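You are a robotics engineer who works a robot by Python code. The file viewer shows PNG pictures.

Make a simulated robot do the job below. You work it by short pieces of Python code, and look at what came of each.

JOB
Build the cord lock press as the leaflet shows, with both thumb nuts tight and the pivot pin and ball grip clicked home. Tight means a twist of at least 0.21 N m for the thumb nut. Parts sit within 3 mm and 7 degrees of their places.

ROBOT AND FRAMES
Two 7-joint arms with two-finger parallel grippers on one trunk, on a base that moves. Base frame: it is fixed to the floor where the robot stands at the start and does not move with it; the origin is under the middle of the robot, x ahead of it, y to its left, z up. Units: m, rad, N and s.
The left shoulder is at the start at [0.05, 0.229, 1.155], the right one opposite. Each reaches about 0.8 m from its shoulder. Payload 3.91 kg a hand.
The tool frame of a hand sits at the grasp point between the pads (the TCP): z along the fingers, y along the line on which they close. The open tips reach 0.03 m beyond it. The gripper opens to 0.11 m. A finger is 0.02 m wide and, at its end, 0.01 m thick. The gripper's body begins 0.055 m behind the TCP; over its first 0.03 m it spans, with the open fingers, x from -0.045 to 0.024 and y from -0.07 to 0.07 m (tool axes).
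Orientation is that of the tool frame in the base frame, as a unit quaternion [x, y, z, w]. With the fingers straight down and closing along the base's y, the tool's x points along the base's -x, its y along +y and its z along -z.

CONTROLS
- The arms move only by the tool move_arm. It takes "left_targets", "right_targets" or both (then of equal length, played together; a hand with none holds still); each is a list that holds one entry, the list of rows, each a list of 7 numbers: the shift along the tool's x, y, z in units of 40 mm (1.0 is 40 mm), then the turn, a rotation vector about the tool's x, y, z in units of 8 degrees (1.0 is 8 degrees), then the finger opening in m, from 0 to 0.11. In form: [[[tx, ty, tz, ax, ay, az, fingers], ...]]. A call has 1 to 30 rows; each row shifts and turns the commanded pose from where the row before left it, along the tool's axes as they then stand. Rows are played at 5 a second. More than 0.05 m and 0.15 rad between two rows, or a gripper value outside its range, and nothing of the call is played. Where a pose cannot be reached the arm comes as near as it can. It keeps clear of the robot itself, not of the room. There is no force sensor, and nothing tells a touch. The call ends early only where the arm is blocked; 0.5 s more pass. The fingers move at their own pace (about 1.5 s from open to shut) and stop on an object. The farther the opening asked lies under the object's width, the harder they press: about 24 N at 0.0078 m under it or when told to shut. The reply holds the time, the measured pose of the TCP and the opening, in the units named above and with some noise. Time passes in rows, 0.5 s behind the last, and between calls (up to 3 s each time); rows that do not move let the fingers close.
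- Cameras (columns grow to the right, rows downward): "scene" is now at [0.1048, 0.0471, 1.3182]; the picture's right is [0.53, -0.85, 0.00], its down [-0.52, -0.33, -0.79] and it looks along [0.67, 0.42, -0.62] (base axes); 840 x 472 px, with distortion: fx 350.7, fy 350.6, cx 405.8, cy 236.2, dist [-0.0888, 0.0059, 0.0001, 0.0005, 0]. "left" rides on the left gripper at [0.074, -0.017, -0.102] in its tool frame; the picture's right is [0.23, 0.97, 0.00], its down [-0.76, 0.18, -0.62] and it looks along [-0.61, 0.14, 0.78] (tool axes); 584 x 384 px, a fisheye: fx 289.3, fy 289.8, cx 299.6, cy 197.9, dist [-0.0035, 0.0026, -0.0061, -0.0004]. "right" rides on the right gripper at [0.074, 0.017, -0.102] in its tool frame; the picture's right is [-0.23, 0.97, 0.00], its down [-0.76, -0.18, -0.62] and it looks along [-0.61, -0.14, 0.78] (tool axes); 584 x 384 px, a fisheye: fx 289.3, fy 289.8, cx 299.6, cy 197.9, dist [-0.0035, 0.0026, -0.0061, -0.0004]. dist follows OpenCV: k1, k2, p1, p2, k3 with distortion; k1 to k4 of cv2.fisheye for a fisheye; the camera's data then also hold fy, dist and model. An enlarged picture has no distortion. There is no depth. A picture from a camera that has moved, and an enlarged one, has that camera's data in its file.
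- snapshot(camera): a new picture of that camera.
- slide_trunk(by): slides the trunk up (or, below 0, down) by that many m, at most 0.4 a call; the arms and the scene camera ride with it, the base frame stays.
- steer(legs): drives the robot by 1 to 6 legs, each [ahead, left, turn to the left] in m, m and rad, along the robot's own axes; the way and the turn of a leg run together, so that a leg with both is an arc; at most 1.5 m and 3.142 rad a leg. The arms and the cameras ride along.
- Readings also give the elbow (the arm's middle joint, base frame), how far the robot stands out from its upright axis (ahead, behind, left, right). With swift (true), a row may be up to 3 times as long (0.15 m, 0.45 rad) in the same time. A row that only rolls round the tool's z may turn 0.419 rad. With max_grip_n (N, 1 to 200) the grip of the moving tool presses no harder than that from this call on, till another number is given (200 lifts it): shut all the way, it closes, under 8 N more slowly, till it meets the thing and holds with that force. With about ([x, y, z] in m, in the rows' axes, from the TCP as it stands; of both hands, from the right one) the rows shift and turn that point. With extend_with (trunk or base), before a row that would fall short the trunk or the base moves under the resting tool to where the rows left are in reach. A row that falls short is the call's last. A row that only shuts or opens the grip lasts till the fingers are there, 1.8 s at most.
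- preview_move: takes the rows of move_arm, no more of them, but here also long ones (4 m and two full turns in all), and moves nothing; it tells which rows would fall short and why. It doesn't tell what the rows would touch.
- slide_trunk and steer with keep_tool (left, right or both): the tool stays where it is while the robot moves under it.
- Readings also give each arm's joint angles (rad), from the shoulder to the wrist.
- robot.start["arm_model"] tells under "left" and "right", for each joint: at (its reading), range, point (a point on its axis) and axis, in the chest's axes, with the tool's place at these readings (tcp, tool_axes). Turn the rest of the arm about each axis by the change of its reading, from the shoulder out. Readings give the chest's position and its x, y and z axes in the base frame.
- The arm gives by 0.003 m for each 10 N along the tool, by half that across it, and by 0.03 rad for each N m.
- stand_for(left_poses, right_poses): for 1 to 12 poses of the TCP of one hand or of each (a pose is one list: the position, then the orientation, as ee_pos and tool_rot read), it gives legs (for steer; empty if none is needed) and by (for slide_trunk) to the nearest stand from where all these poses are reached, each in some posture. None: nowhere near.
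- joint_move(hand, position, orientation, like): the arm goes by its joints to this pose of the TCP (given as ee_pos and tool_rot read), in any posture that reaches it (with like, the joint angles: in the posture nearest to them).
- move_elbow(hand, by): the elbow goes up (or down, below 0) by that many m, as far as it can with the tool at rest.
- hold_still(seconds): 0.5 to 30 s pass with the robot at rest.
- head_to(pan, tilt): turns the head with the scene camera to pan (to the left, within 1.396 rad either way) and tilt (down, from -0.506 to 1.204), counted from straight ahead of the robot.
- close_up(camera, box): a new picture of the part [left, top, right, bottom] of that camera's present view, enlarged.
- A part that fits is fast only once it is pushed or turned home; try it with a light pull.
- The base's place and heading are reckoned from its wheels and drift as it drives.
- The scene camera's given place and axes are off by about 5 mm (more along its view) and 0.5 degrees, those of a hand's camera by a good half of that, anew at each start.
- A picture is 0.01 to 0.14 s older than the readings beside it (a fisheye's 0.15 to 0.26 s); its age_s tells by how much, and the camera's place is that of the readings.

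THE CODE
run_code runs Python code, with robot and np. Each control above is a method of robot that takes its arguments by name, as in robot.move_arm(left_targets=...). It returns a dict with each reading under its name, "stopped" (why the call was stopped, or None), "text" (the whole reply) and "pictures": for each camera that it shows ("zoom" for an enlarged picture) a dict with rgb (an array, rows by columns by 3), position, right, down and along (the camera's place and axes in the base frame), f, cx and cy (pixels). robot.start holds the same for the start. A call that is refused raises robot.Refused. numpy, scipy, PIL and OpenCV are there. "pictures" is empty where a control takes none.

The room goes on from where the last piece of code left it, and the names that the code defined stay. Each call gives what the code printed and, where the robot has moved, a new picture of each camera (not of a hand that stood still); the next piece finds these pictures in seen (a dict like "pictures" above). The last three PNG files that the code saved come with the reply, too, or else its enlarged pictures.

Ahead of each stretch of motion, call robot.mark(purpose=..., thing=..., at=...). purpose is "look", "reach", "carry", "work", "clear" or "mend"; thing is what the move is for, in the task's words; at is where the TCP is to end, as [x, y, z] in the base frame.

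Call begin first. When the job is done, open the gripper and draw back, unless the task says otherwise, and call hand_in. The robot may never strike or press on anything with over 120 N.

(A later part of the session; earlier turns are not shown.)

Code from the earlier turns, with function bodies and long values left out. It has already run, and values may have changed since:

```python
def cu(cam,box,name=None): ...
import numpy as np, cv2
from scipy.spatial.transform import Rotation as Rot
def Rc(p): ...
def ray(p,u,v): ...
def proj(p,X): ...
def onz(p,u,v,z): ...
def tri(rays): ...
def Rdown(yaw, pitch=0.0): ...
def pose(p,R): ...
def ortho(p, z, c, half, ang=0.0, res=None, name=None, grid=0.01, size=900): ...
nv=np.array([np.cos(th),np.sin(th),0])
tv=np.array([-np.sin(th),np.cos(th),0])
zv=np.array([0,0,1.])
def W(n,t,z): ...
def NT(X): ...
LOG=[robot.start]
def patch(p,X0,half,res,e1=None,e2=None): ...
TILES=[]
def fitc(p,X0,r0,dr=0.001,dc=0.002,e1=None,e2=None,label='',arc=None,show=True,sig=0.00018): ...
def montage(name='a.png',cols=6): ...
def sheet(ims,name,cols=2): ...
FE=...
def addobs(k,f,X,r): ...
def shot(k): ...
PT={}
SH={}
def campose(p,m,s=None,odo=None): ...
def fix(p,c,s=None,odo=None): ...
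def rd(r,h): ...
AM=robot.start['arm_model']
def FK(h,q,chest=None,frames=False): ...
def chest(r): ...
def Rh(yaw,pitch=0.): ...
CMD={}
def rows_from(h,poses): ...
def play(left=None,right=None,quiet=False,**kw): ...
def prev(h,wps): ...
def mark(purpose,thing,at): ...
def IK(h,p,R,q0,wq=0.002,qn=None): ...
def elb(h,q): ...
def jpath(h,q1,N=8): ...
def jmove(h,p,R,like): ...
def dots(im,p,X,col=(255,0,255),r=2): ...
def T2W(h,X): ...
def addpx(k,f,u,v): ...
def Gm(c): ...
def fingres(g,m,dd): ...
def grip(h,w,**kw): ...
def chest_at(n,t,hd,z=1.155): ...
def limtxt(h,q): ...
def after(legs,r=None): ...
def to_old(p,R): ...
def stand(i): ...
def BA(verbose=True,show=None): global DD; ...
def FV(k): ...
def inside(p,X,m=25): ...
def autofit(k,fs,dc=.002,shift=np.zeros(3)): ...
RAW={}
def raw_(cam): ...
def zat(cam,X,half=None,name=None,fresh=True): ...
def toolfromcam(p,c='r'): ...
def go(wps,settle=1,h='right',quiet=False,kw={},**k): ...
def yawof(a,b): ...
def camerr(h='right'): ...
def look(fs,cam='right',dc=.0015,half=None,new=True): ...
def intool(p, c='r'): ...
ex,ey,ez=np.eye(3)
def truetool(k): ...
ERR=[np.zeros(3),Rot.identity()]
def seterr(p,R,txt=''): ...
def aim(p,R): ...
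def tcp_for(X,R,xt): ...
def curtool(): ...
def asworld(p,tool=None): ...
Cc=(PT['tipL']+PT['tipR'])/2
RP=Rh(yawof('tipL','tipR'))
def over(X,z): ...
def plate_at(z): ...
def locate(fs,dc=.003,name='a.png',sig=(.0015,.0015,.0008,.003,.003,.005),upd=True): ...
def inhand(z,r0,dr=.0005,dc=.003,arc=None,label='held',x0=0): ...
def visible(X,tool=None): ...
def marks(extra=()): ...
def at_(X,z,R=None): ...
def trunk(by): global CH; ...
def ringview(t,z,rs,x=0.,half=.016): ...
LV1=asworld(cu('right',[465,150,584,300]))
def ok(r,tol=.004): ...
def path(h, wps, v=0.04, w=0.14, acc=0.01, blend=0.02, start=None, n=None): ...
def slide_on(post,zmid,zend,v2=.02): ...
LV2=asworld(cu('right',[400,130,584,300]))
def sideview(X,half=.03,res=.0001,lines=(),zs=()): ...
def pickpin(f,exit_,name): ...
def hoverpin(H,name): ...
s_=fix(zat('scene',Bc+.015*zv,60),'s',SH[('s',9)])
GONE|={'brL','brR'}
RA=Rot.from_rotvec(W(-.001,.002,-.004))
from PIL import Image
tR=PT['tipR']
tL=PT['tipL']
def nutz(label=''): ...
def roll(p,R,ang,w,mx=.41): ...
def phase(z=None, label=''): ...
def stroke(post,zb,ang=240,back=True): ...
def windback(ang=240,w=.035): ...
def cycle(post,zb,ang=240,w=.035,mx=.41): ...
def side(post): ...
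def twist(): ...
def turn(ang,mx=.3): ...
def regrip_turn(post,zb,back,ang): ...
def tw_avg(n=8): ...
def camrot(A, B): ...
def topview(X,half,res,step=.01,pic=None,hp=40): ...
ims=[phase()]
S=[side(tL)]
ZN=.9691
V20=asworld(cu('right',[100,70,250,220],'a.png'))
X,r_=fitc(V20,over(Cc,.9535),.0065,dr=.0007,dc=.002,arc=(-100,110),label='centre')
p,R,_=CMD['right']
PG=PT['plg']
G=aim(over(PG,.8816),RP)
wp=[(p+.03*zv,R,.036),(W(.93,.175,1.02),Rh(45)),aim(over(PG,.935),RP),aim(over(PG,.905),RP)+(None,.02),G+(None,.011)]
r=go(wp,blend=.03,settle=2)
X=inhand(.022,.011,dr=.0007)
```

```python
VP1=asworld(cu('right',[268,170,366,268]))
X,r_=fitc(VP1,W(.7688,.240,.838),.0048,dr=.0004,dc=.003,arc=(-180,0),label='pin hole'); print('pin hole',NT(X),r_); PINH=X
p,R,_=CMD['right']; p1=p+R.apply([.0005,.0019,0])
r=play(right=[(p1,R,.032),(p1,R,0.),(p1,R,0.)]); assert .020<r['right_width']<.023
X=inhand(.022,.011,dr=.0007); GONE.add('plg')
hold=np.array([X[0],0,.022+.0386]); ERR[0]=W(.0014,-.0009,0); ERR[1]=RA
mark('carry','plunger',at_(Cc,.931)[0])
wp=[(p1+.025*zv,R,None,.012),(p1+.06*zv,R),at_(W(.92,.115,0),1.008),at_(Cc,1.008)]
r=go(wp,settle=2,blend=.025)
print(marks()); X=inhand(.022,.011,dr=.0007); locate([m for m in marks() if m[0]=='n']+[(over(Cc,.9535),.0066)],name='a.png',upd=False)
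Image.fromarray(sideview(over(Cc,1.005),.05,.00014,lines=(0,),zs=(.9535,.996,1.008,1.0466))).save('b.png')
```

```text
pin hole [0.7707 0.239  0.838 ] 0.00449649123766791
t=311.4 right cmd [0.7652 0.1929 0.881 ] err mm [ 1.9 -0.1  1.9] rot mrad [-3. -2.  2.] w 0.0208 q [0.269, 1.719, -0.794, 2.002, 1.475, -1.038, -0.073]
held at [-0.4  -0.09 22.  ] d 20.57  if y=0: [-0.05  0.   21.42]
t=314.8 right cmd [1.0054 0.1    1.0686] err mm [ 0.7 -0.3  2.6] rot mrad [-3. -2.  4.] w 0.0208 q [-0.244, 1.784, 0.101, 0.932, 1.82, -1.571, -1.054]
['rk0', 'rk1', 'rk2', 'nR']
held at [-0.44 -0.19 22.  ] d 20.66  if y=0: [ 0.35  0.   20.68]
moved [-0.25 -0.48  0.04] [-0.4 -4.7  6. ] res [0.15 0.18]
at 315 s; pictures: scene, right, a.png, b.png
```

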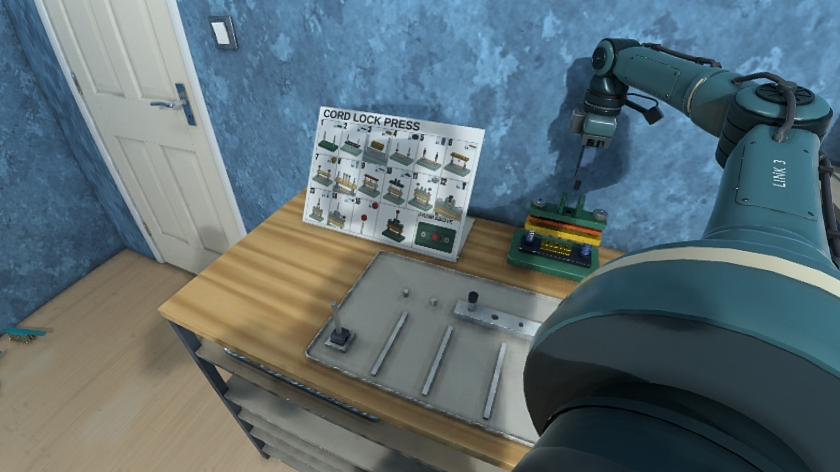

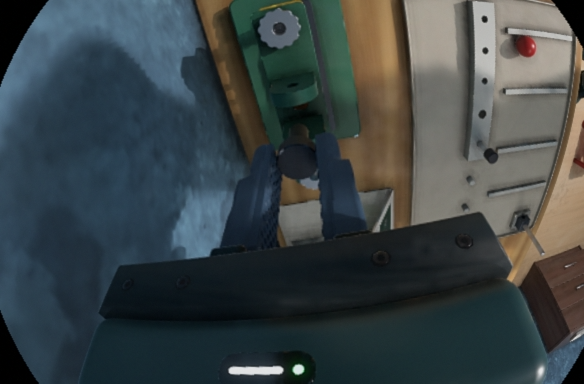

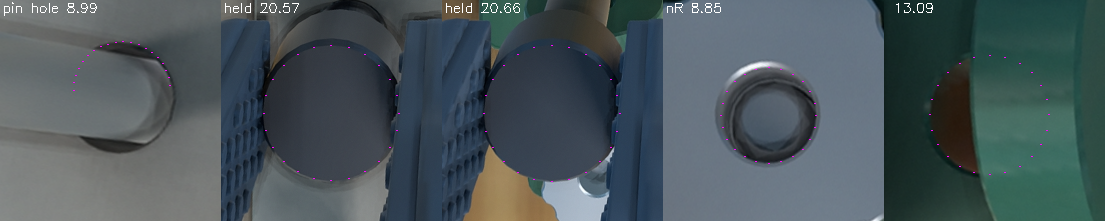

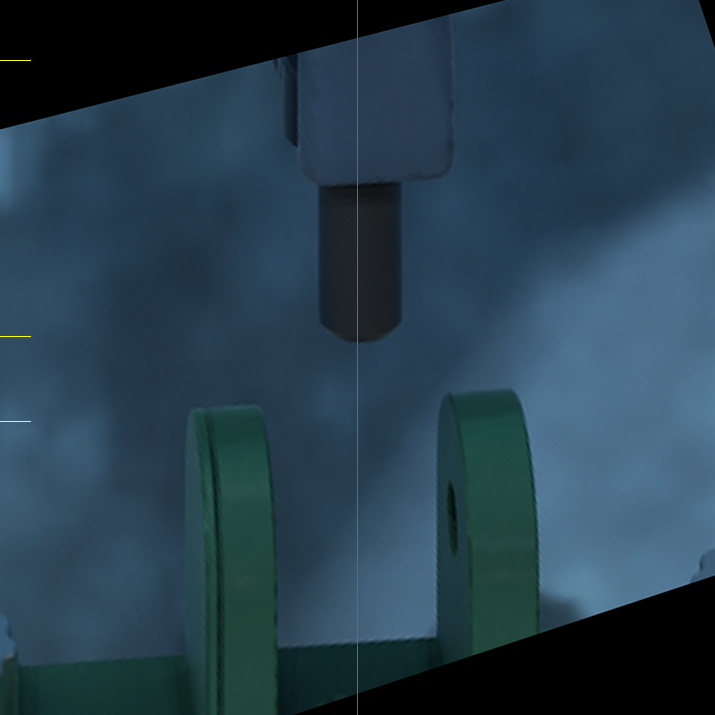

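```python
ERR[0]=ERR[0]+.7*W(-.00025,-.00045,0); ERR[1]=Rot.from_rotvec(.6*W(-.0004,-.0047,.006))*ERR[1]; hold[0]=-.0002; hold[2]=.060
r=go([at_(Cc,.99)+(None,.02),at_(Cc,.959)+(None,.015),at_(Cc,.949)+(None,.005)],acc=.008,blend=.002,settle=0)
e=(rd(r,'right')[0]-CMD['right'][0])[2]
if e<.004: r=go([at_(Cc,.9305)],v=.008,acc=.006,settle=1)
Image.fromarray(sideview(over(Cc,.965),.04,.00012,lines=(0,),zs=(.931,.9535,.969,.996))).save('b.png')
cu('right',[230,80,370,220],'a.png'); X=inhand(.022,.0103,dr=.0005); TILES.clear()
```

```text
t=316.8 right cmd [1.0056 0.1006 1.009 ] err mm [ 1.  -0.7  1.6] rot mrad [ 3.  0. -4.] w 0.0208 q [-0.377, 1.724, 0.124, 0.951, 1.841, -1.449, -1.044]
t=317.8 right cmd [1.0056 0.1006 0.9905] err mm [ 0.9 -0.6  3. ] rot mrad [ 2. -1. -4.] w 0.0208 q [-0.445, 1.719, 0.138, 0.955, 1.866, -1.4, -1.044]
held at [-0.17 -0.09 22.  ] d 21.43  if y=0: [ 0.19  0.   21.4 ]
at 318 s; pictures: scene, right, b.png, a.png
```

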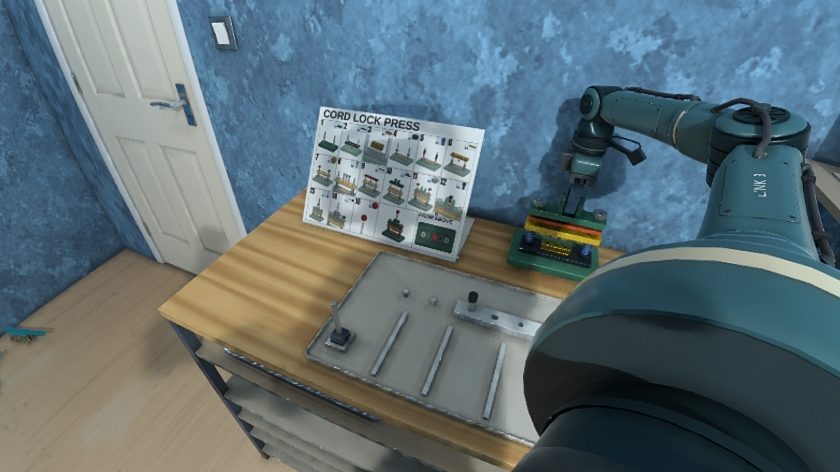

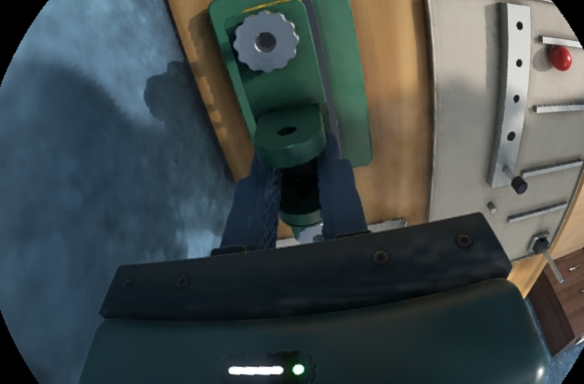

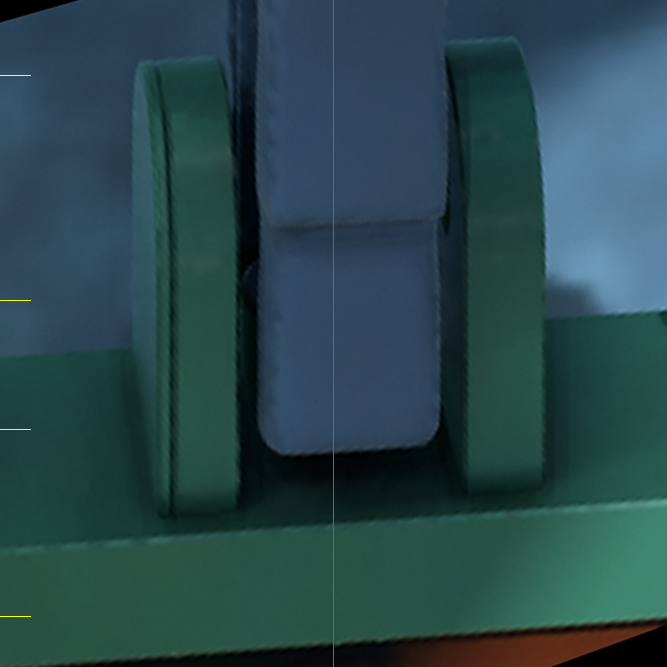

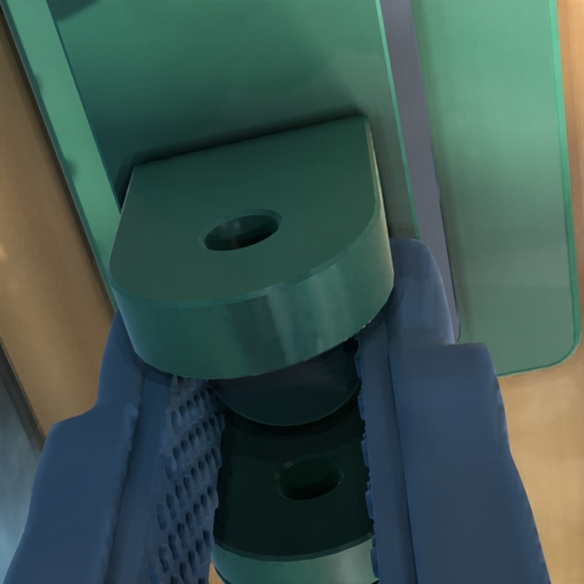

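```python
locate(['nR','rk0','rk1','rk2'],name=None)
V90=asworld(cu('right',[240,85,338,183]))
for tt in (.0230,.0233):
    X,r_=fitc(V90,over(Cc,.981)-tt*tv,.0048,dr=.0004,dc=.002,e1=nv,e2=-zv,label='piv out'); print(NT(X),r_, NT(V90['position']))
X,r_=fitc(V20,over(Cc,.9815)-.0133*tv,.0049,dr=.0003,dc=.001,e1=nv,e2=-zv,label='piv R in',arc=(20,200)); print(NT(X),r_)
montage('a.png')
SL=fix(zat('scene',W(.622,.443,.875),62,'b.png'),'s',SH[('s',9)])
HL=asworld(zat('right',W(.622,.443,.87),49,'c.png'))
print(type(LV1),type(LV2))
```

```text
moved [0.27 0.41 2.42] [ 0.7  3.8 -3.6] res [0.09 0.08 0.25 0.17]
 true-cmd [ 1.5  -0.81  2.42] [-0.5  3.  -4. ]
[1.0064 0.0765 0.9811] 0.004160564097897174 [0.9886 0.0241 1.0971]
[1.0064 0.0762 0.9808] 0.004814761025095878 [0.9886 0.0241 1.0971]
[1.0062 0.0862 0.9817] 0.004801998173270632
<class 'dict'> <class 'dict'>
at 318 s; pictures: a.png, b.png, c.png
```

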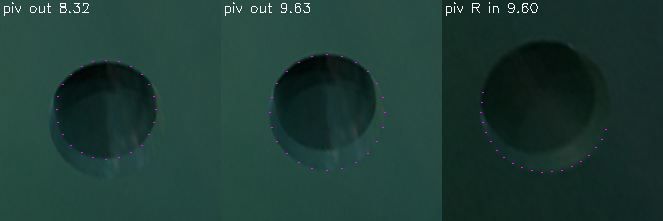

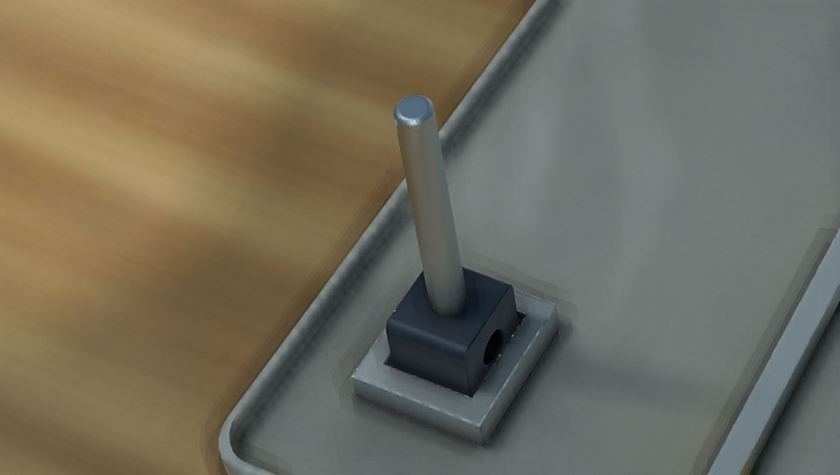

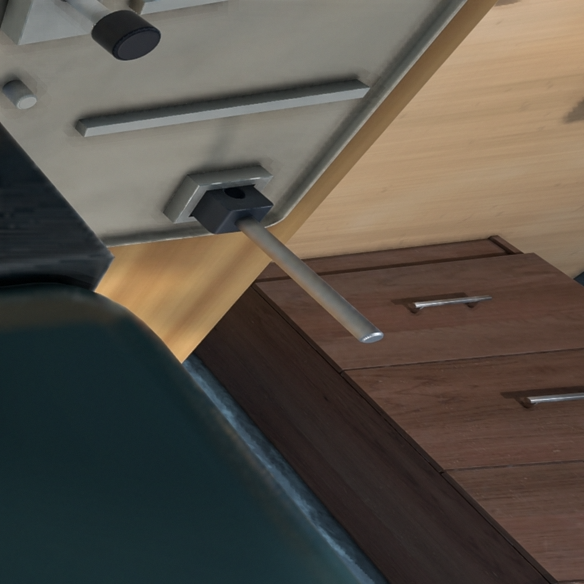

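```python
def T2(a,b): 
    X=tri([ray(*a),ray(*b)]); X=X[0] if isinstance(X,tuple) else X
    print(NT(X).round(4),'miss px',[(proj(q[0],X)[0]-q[1:]).round(1) for q in (a,b)]); return X
LT=T2((SL,413,108),(HL,372,337))
LH=T2((SL,493,348),(HL,234,192))
for z in (.843,.845,.847):
    print(z,[NT(onz(SL,u,v,z))[:2].round(4) for u,v in ((467,347),(514,288),(387,320),(447,303))])
SP=fix(zat('scene',W(.768,.24,.86),35,'a.png'),'s',SH[('s',9)])
ims=[]
for v in (SL,):
    for z in (.845,): ims.append(topview(W(.622,.443,z),.03,.00009,pic=v))
for v in (LV1,LV2): ims.append(cv2.resize(v['rgb'],(667,int(667*v['rgb'].shape[0]/v['rgb'].shape[1]))))
sheet(ims,'b.png',3)
```

```text
[0.621  0.4411 0.9252] miss px [array([0.7, 1.5]), array([-0.1,  0.8])]
[0.6207 0.429  0.8345] miss px [array([-0.1, -0.1]), array([ 0. , -0.1])]
0.843 [array([0.6133, 0.4317]), array([0.6348, 0.4295]), array([0.6126, 0.456 ]), array([0.6235, 0.4439])]
0.845 [array([0.6121, 0.4307]), array([0.6335, 0.4286]), array([0.6114, 0.455 ]), array([0.6223, 0.4429])]
0.847 [array([0.611 , 0.4298]), array([0.6323, 0.4277]), array([0.6102, 0.454 ]), array([0.6211, 0.4419])]
at 318 s; pictures: a.png
```

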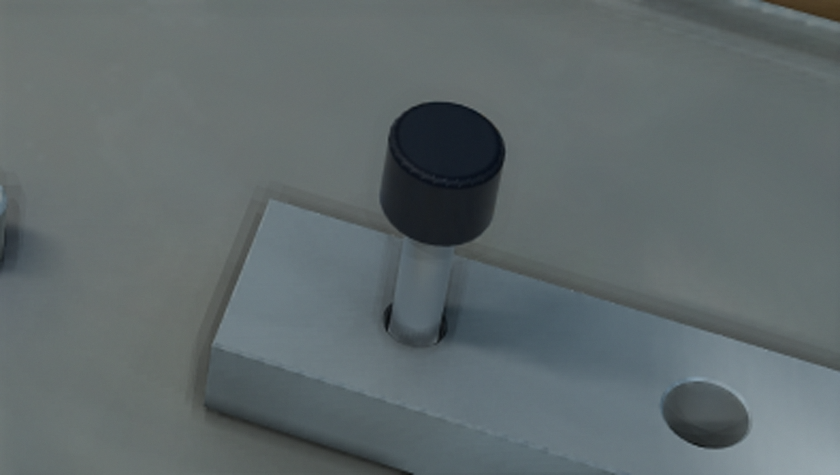

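```python
PTOP=T2((SP,447,141),(HL,139,43))
X,r_=fitc(SP,PTOP,.008,dr=.001,dc=.001,label='pin top'); print(NT(X),r_)
print('pin hole',NT(onz(SP,415,322,.838)),'plunger hole',NT(onz(SP,706,413,.838)))
TILES.clear()
ims=[topview(W(.621,.441,.847),.025,.00008,pic=SL)]
im,N,_,_=patch(SL,W(.621,.429,.835),.025,.00008,-nv,-zv); ims.append(im)
sheet(ims,'c.png',2)
Image.fromarray(np.hstack([cv2.resize(v['rgb'],(500,500)) for v in (LV1,LV2)])).save('d.png')
im=sideview(W(.7695,.24,.86),.035,.0001,lines=(0,),zs=(.838,.86,.865,.87,.875,.88,.885)); Image.fromarray(im).save('e.png')
```

```text
[0.7691 0.2394 0.8803] miss px [array([2.3, 2.8]), array([-0.5,  1.2])]
[0.7687 0.2398 0.8803] 0.009019411348989252
pin hole [0.7693 0.2399 0.838 ] plunger hole [0.7687 0.1928 0.838 ]
at 318 s; pictures: c.png, d.png, e.png
```

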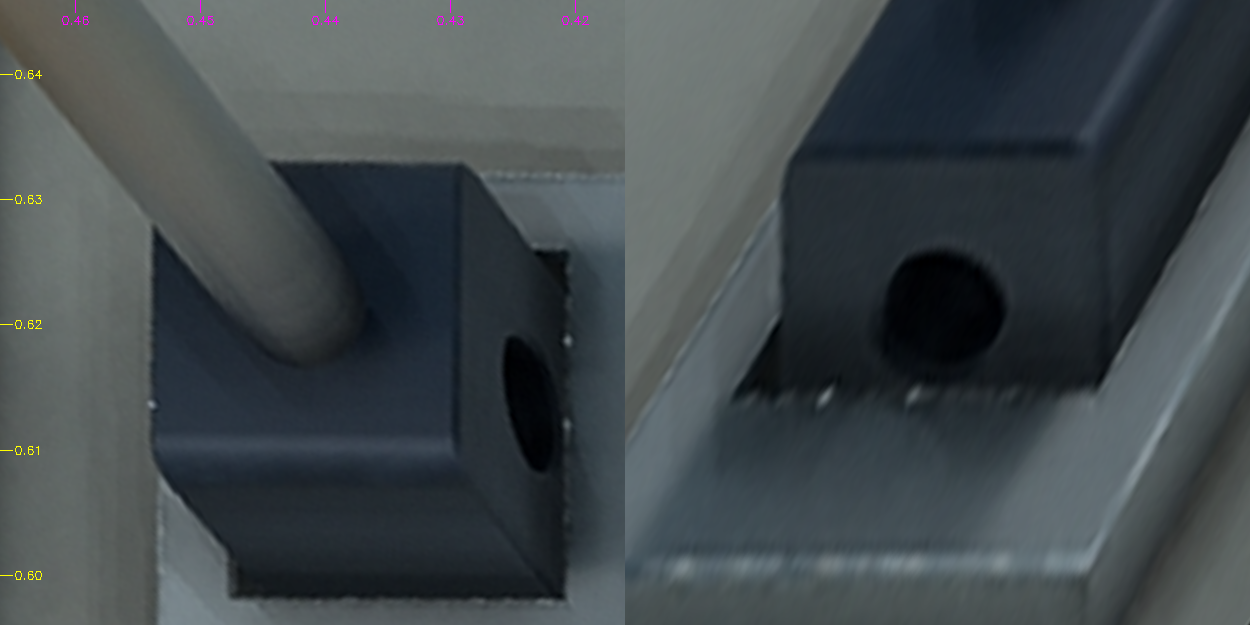

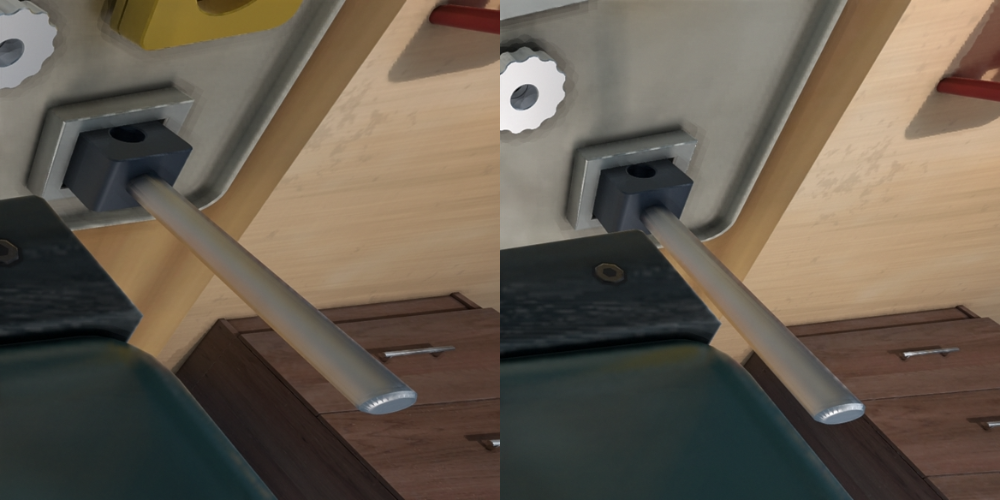

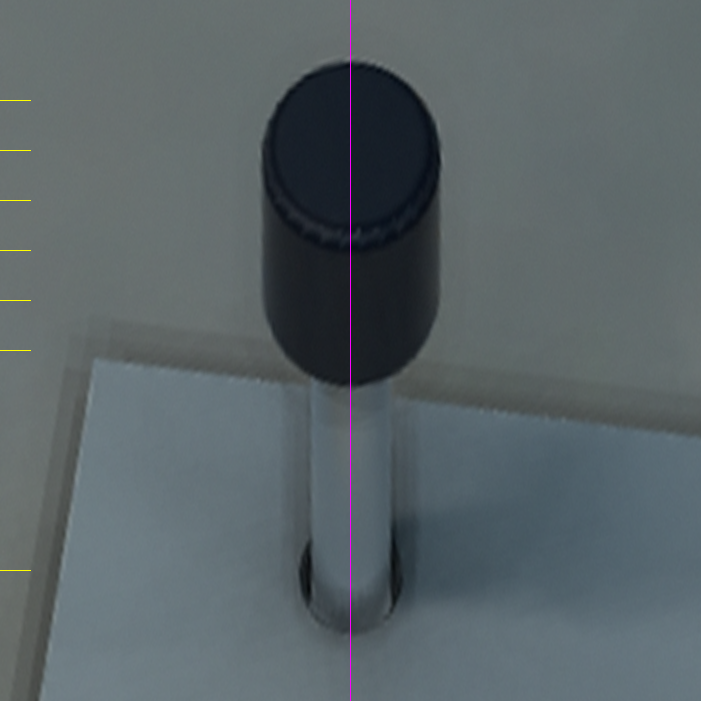

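```python
p,R,_=CMD['right']; mark('clear','plunger',p+.05*zv)
r=play(right=[(p,R,.030)])
LV=W(.621,.4415,0); ERR[0]=W(.003,0,.0008); ERR[1]=Rot.from_rotvec(W(-.002,-.002,-.004))
G=aim(over(LV,.892),RP); mark('reach','lever',G[0])
wp=[(p+.048*zv,R,.030,.025),(W(.93,.13,1.045),R),aim(over(LV,1.0)+W(.025,-.025,0),RP),aim(over(LV,.968),RP)]
r=go(wp,blend=.02,settle=2)
X=inhand(.968-.9252,.0045,dr=.001,dc=.005); montage('a.png')
cu('right',[240,70,370,200],'b.png')
Image.fromarray(sideview(over(Cc,.965),.03,.0001,lines=(0,),zs=(.9535,.9685,.9815,.996))).save('c.png')
```

```text
t=318.4 right cmd [1.0056 0.1006 0.9905] err mm [2.3 0.5 2.4] rot mrad [ 0.  0. -1.] w 0.0296 q [-0.475, 1.73, 0.15, 0.948, 1.883, -1.391, -1.049]
t=323.0 right cmd [0.618  0.4415 0.9672] err mm [4.2 0.7 1.9] rot mrad [-0. -1. -1.] w 0.0296 q [-0.998, 2.525, 0.665, 1.785, 1.981, -0.984, 0.379]
held at [ 0.96  2.13 42.8 ] d 6.92  if y=0: [-8.83  0.   62.05]
at 323 s; pictures: scene, right, a.png, b.png, c.png
```

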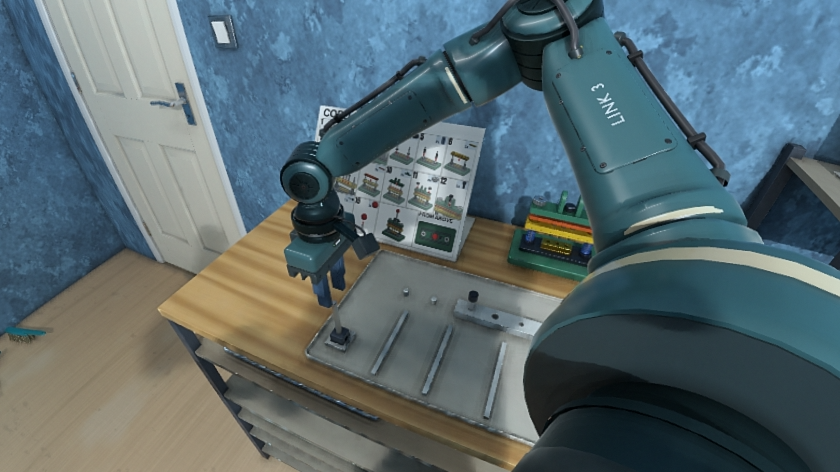

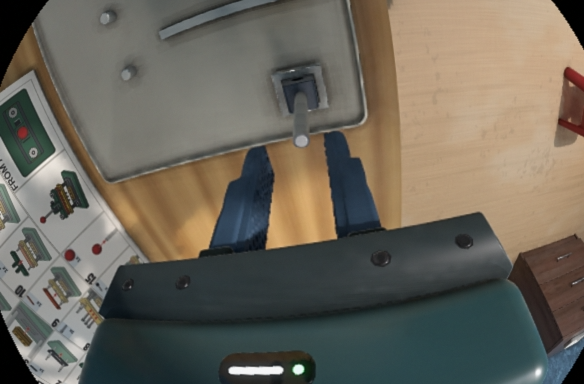

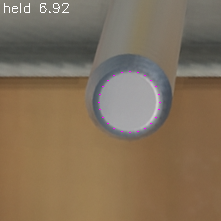

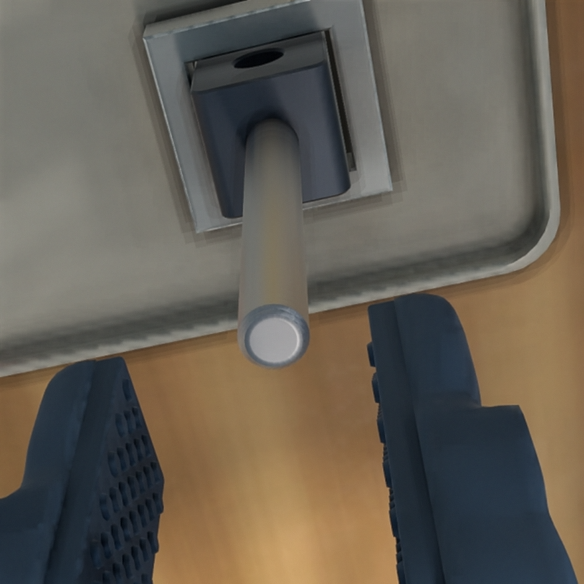

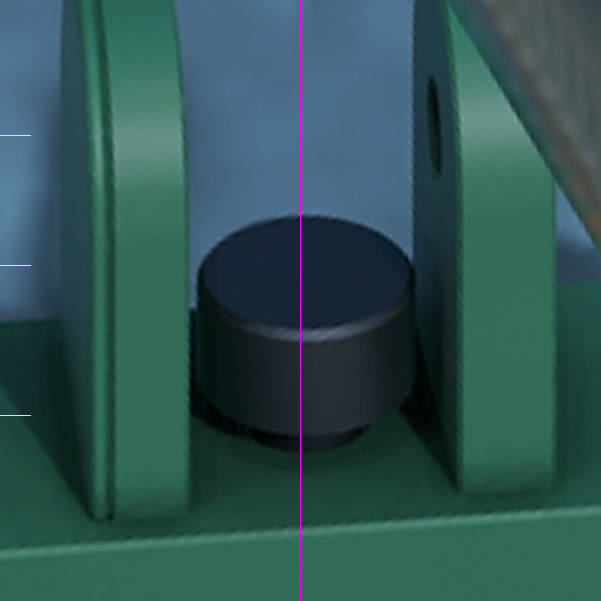

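```python
def toolview(X,half,res,e1,e2,step=.005,box=49):
    raw_('right'); t=intool(RAW['right']); u,v=proj(t,X)[0]; u=np.clip(u,box,584-box); v=np.clip(v,box,384-box); t=intool(cu('right',[int(u-box),int(v-box),int(u+box),int(v+box)]))
    im,N,_,_=patch(t,X,half,res,e1,e2); im=im.copy()
    for k in np.arange(-int(half/step),int(half/step)+1):
        a=int(round(N+k*step/res)); L=2*N if k==0 else 14
        cv2.line(im,(a,0),(a,L),(255,0,255),1); cv2.line(im,(0,a),(L,a),(255,255,0),1)
    return im
i0=toolview([0,0,.1205],.025,.0001,ey,-ex)
p,R,_=CMD['right']; d=R.apply([.0006,.0019,0]); G=(over(p+d,.892-.0008),R)
r=go([(over(p+d,.955),R),G+(None,.02)],acc=.008,blend=.005,settle=2); ok(r,.006)
i1=toolview([0,0,.0445],.025,.0001,ey,-ex); i2=toolview([.0125,0,.0575],.025,.0001,ey,-ez)
sheet([i0,i1,i2],'a.png',3)
```

```text
t=324.5 right cmd [0.6161 0.4409 0.8912] err mm [ 3.8 -1.4  8.3] rot mrad [-2. -2.  2.] w 0.0296 q [-1.15, 2.574, 0.618, 1.752, 1.881, -0.836, 0.435]
Traceback (most recent call last):
  File "code141", line 11, in <module>
    r=go([(over(p+d,.955),R),G+(None,.02)],acc=.008,blend=.005,settle=2); ok(r,.006)
                                                                          ~~^^^^^^^^
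  File "code83", line 8, in ok
    if np.linalg.norm(e)>tol: raise RuntimeError('off by %s'%(NT(e)*1e3).round(1))
                              ^^^^^^^^^^^^^^^^^^^^^^^^^^^^^^^^^^^^^^^^^^^^^^^^^^^^
RuntimeError: off by [ 3.8 -1.4  8.3]
at 325 s; pictures: scene, right, 1040_zoom.png
```

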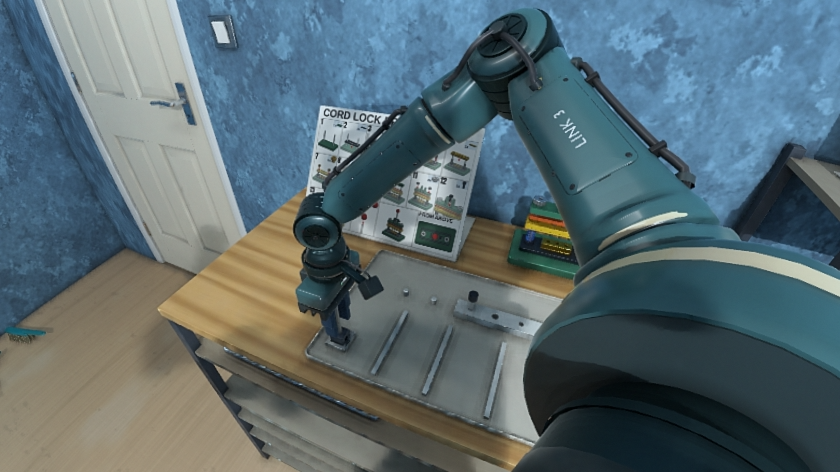

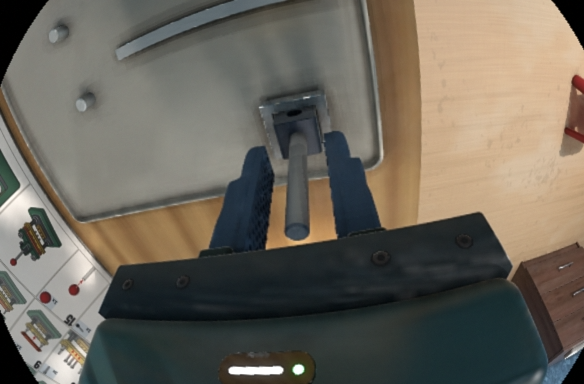

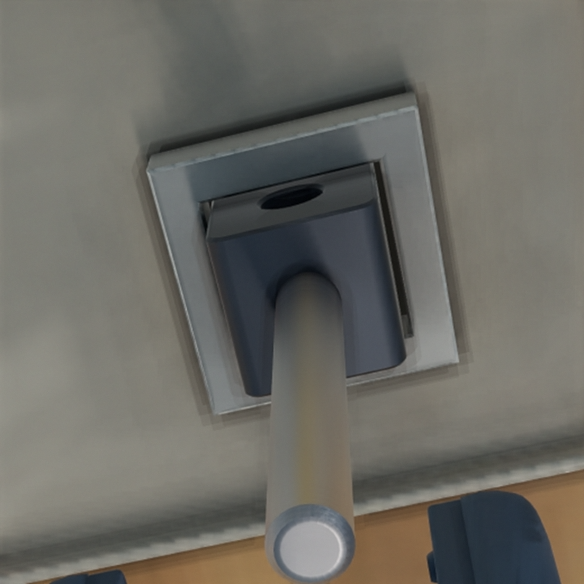

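```python
print(LOG[-1]['text']); print(np.array(AM['right']['range']).T)
camerr()
i1=toolview([0,0,.052],.025,.0001,ey,-ex); i2=toolview([0,0,.015],.06,.0002,ey,-ez,box=80)
sheet([i0,i1,i2],'a.png',3)
zat('scene',W(.622,.443,.90),62,'b.png')
```

```text
clock: 324.5
left_ee_pos: [0.0109, 0.5884, 1.094]
left_tool_rot: [-0.662, 0.744, 0.058, 0.065]
left_width: 0.1095
left_joint angles: [1.702, 1.306, -1.372, 2.244, 1.646, -1.726, 1.108]
left_elbow: [-0.2637, 0.4498, 1.2094]
right_ee_pos: [0.5389, 0.5358, 0.8995]
right_tool_rot: [0.764, -0.645, 0.0, 0.0]
right_width: 0.0296
right_joint angles: [-1.15, 2.574, 0.618, 1.752, 1.881, -0.836, 0.435]
right_elbow: [0.6527, 0.3355, 1.2827]
right hand out of reach, approached as far as the arm can: row 6 (row 6: joint 1, 2 at its end (1 is at the shoulder); short by 0.007 m and 0.0 rad)
right joints allow a turn about the tool's z of: [2.443, -3.316]
trunk travel left (down, up): [-0.412, 0.091]
robot x, y, heading: [0.1973, 0.1602, 1.28]
stands out: [0.509, 0.295, 0.587, 0.459]
chest position: [0.1958, 0.1576, 1.1907]
chest axes: [[0.2821, 0.9594, 0.0], [-0.9594, 0.2821, 0.0], [0.0, 0.0, 1.0]]
head pan, tilt: [-0.733, 0.665]
[[-1.1519 -0.4014 -2.5656  0.0349 -2.8623 -2.0071 -3.002 ]
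 [ 2.9671  2.5656  2.5656  2.5133  2.8623  2.0071  3.002 ]]
   cam-based err [ 3.1 -2.1  6. ] [-1.7 -1.9  1.8] age 0.258
at 325 s; pictures: a.png, b.png
```

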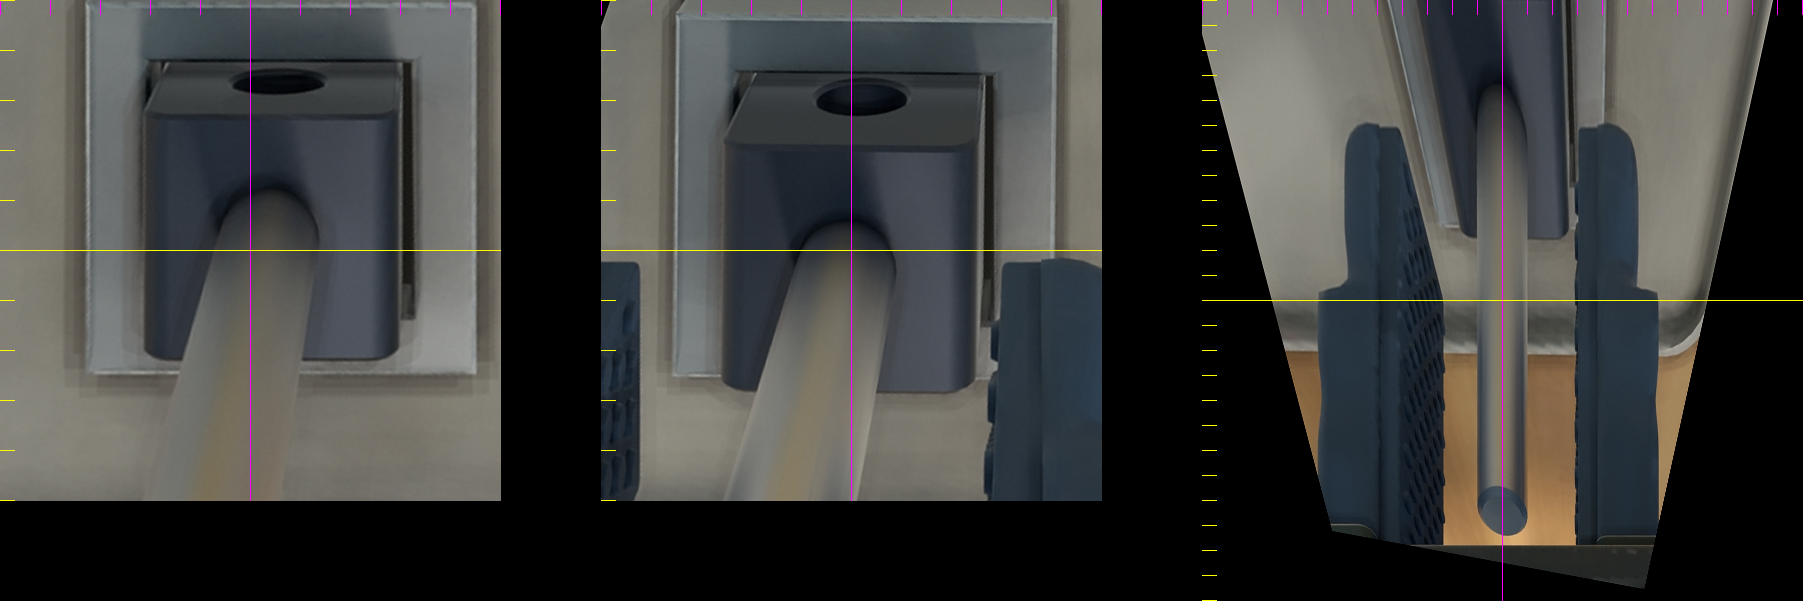

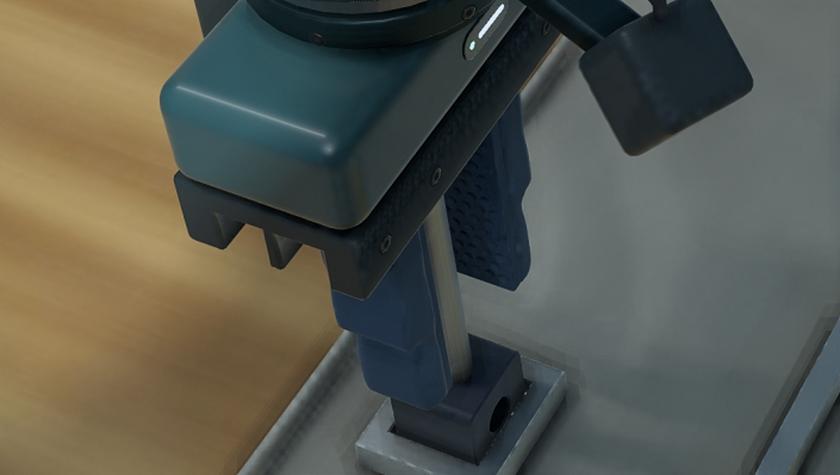

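```python
r=grip('right',0.); print([l for l in r['text'].split('\n') if 'reach' in l]); camerr()
i1=toolview([0,0,.051],.025,.0001,ey,-ex); i2=toolview([0,0,.015],.06,.0002,ey,-ez,box=80)
sheet([i1,i2],'a.png',3)
```

```text
t=325.3 right cmd [0.6161 0.4409 0.8912] err mm [ 4.  -1.5  8.5] rot mrad [ 7.  0. -1.] w 0.0096 q [-1.148, 2.567, 0.616, 1.758, 1.876, -0.829, 0.438]
[]
   cam-based err [ 3.9 -1.6  7.1] [8.4 1.9 0.7] age 0.259
at 325 s; pictures: scene, right, a.png
```

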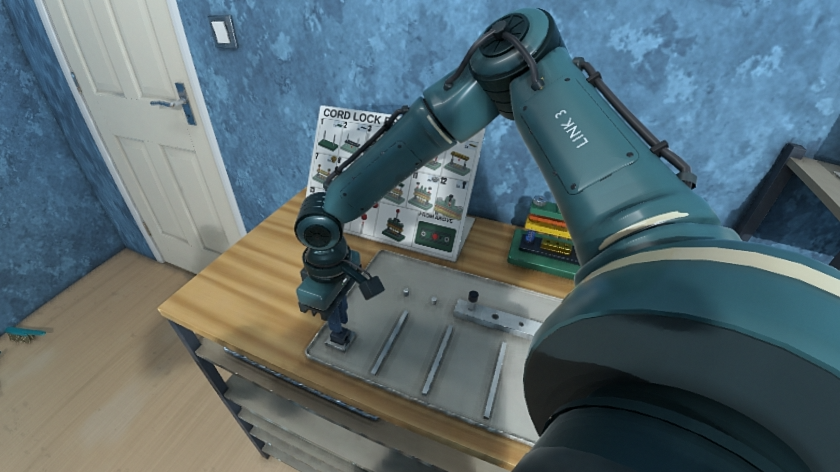

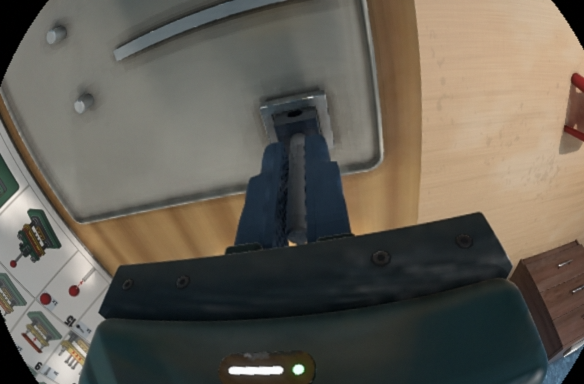

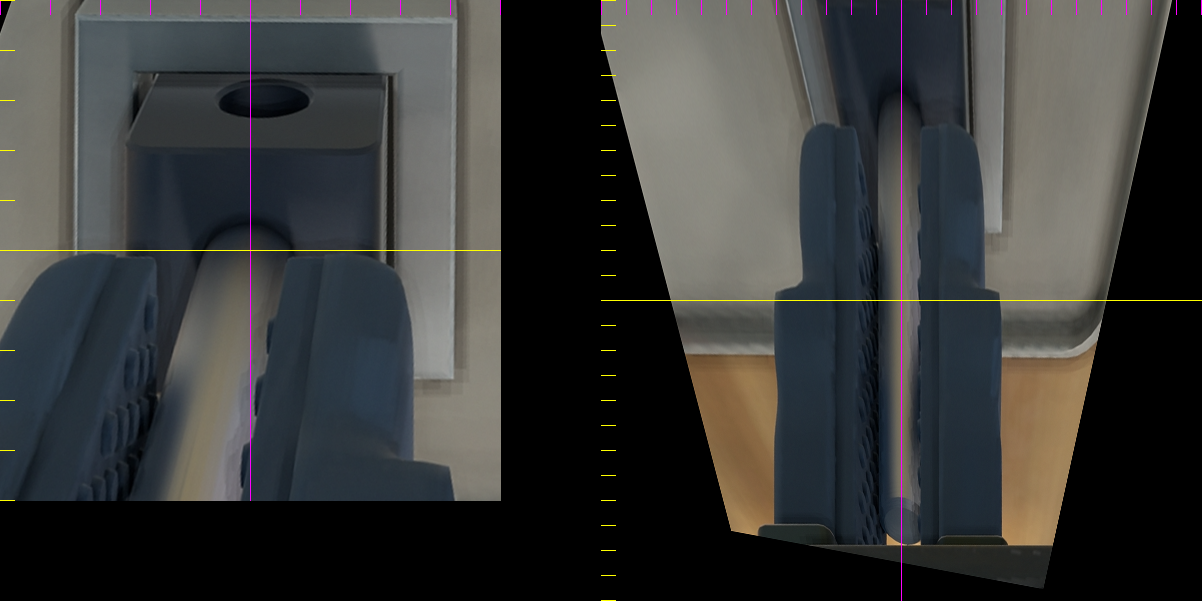

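```python
pm,Rm=toolfromcam(raw_('right'))
CMD['right'][0]=pm-W(.0032,-.0003,.0005); CMD['right'][1]=Rot.from_rotvec(W(.001,.001,0))*Rm
p,R,_=CMD['right']; hold=np.array([-.0025,0,.0775]); ERR[0]=W(.0013,-.001,0); ERR[1]=RA
mark('carry','lever',at_(Cc,.968)[0])
wp=[(p+.018*zv,R,None,.012),(p+.07*zv,R),at_(W(.80,.25,0),.97),at_(W(.93,.11,0),1.012),at_(Cc,1.012)]
r=go(wp,settle=2,blend=.03); print([l for l in r['text'].split('\n') if 'reach' in l], r['right_elbow'])
print(marks()); pp,RR=locate([m for m in marks()],name=None,upd=False,dc=.005); montage('c.png')
i1=toolview([0,0,.051],.025,.0001,ey,-ex); i2=toolview([.010,0,.0645],.025,.0001,ey,-ez)
sheet([i1,i2],'a.png',3)
s_=fix(zat('scene',over(Cc,1.04),70),'s',SH[('s',9)]); Image.fromarray(s_['rgb']).save('b.png')
```

```text
t=329.9 right cmd [1.0055 0.098  1.0895] err mm [2.6 0.6 2.8] rot mrad [-4. -1. -3.] w 0.0096 q [-0.548, 1.7, 0.702, 0.892, 1.559, -1.754, -1.054]
[] [0.7354, 0.0947, 1.2315]
['rk0', 'rk1', 'rk2', 'nR']
moved [0.45 0.49 1.83] [-4.6 -2.2  2.3] res [0.13 0.24 0.17 0.19]
Traceback (most recent call last):
  File "code144", line 8, in <module>
    print(marks()); pp,RR=locate([m for m in marks()],name=None,upd=False,dc=.005); montage('c.png')
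                                                                                    ~~~~~~~^^^^^^^^^
  File "code16", line 43, in montage
    while len(T)%cols: T.append(T[0]*0)
          ~~~~~~^~~~~
ZeroDivisionError: integer modulo by zero
at 330 s; pictures: scene, right, 1063_zoom.png, 1064_zoom.png, 1065_zoom.png
```

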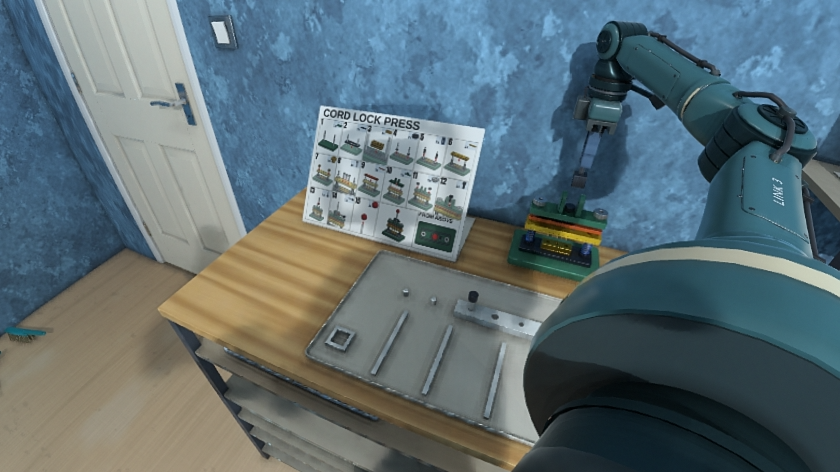

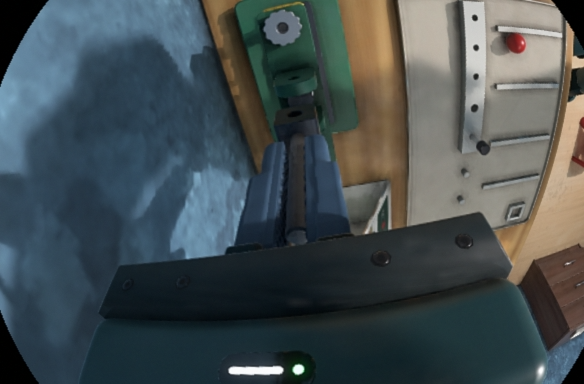

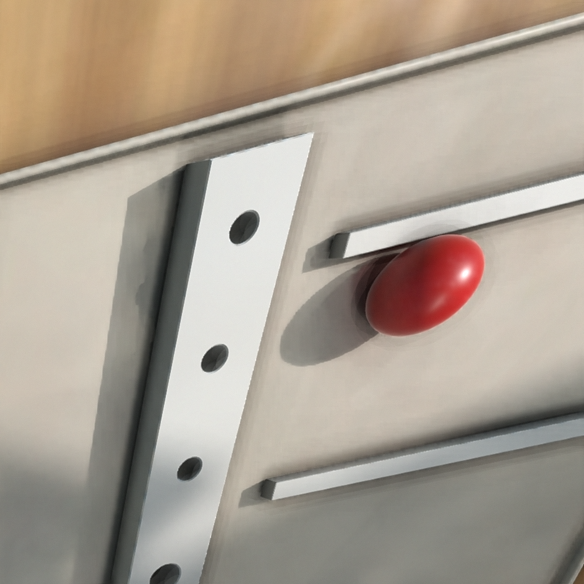

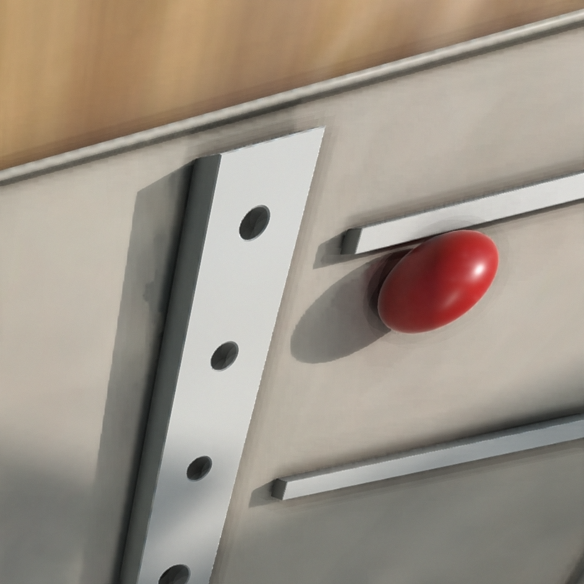

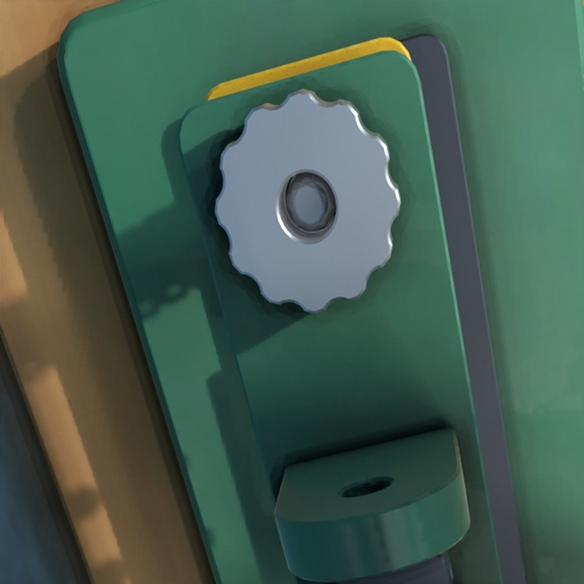

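```python
seterr(pp,RR)
i1=toolview([0,0,.051],.025,.0001,ey,-ex); i2=toolview([.010,0,.0645],.025,.0001,ey,-ez)
sheet([i1,i2],'a.png',3)
s_=fix(zat('scene',over(Cc,1.02),50),'s',SH[('s',9)]); Image.fromarray(s_['rgb']).save('b.png')
im,N,_,_=patch(s_,over(Cc,1.02)-.013*nv,.045,.00011,-tv,-zv); im=im.copy()
for l in (-.0133,0,.0133): u=int(round(N+l/.00011)); cv2.line(im,(u,0),(u,2*N),(255,0,255),1)
for z in (1.012,1.025,1.038): v=int(round(N-(z-1.02)/.00011)); cv2.line(im,(0,v),(2*N,v),(255,255,0),1)
Image.fromarray(im).save('c.png')
print('block bottom',NT(pp+RR.apply(hold)),'tool axes',NT(RR.apply(ex)),NT(RR.apply(ez)))
```

```text
true-cmd [ 1.75 -0.51  1.83] [-5.6 -0.2 -1.7]
block bottom [1.0074 0.0997 1.0138] tool axes [-0.0013 -1.      0.0046] [ 0.0022 -0.0046 -1.    ]
at 330 s; pictures: a.png, b.png, c.png
```

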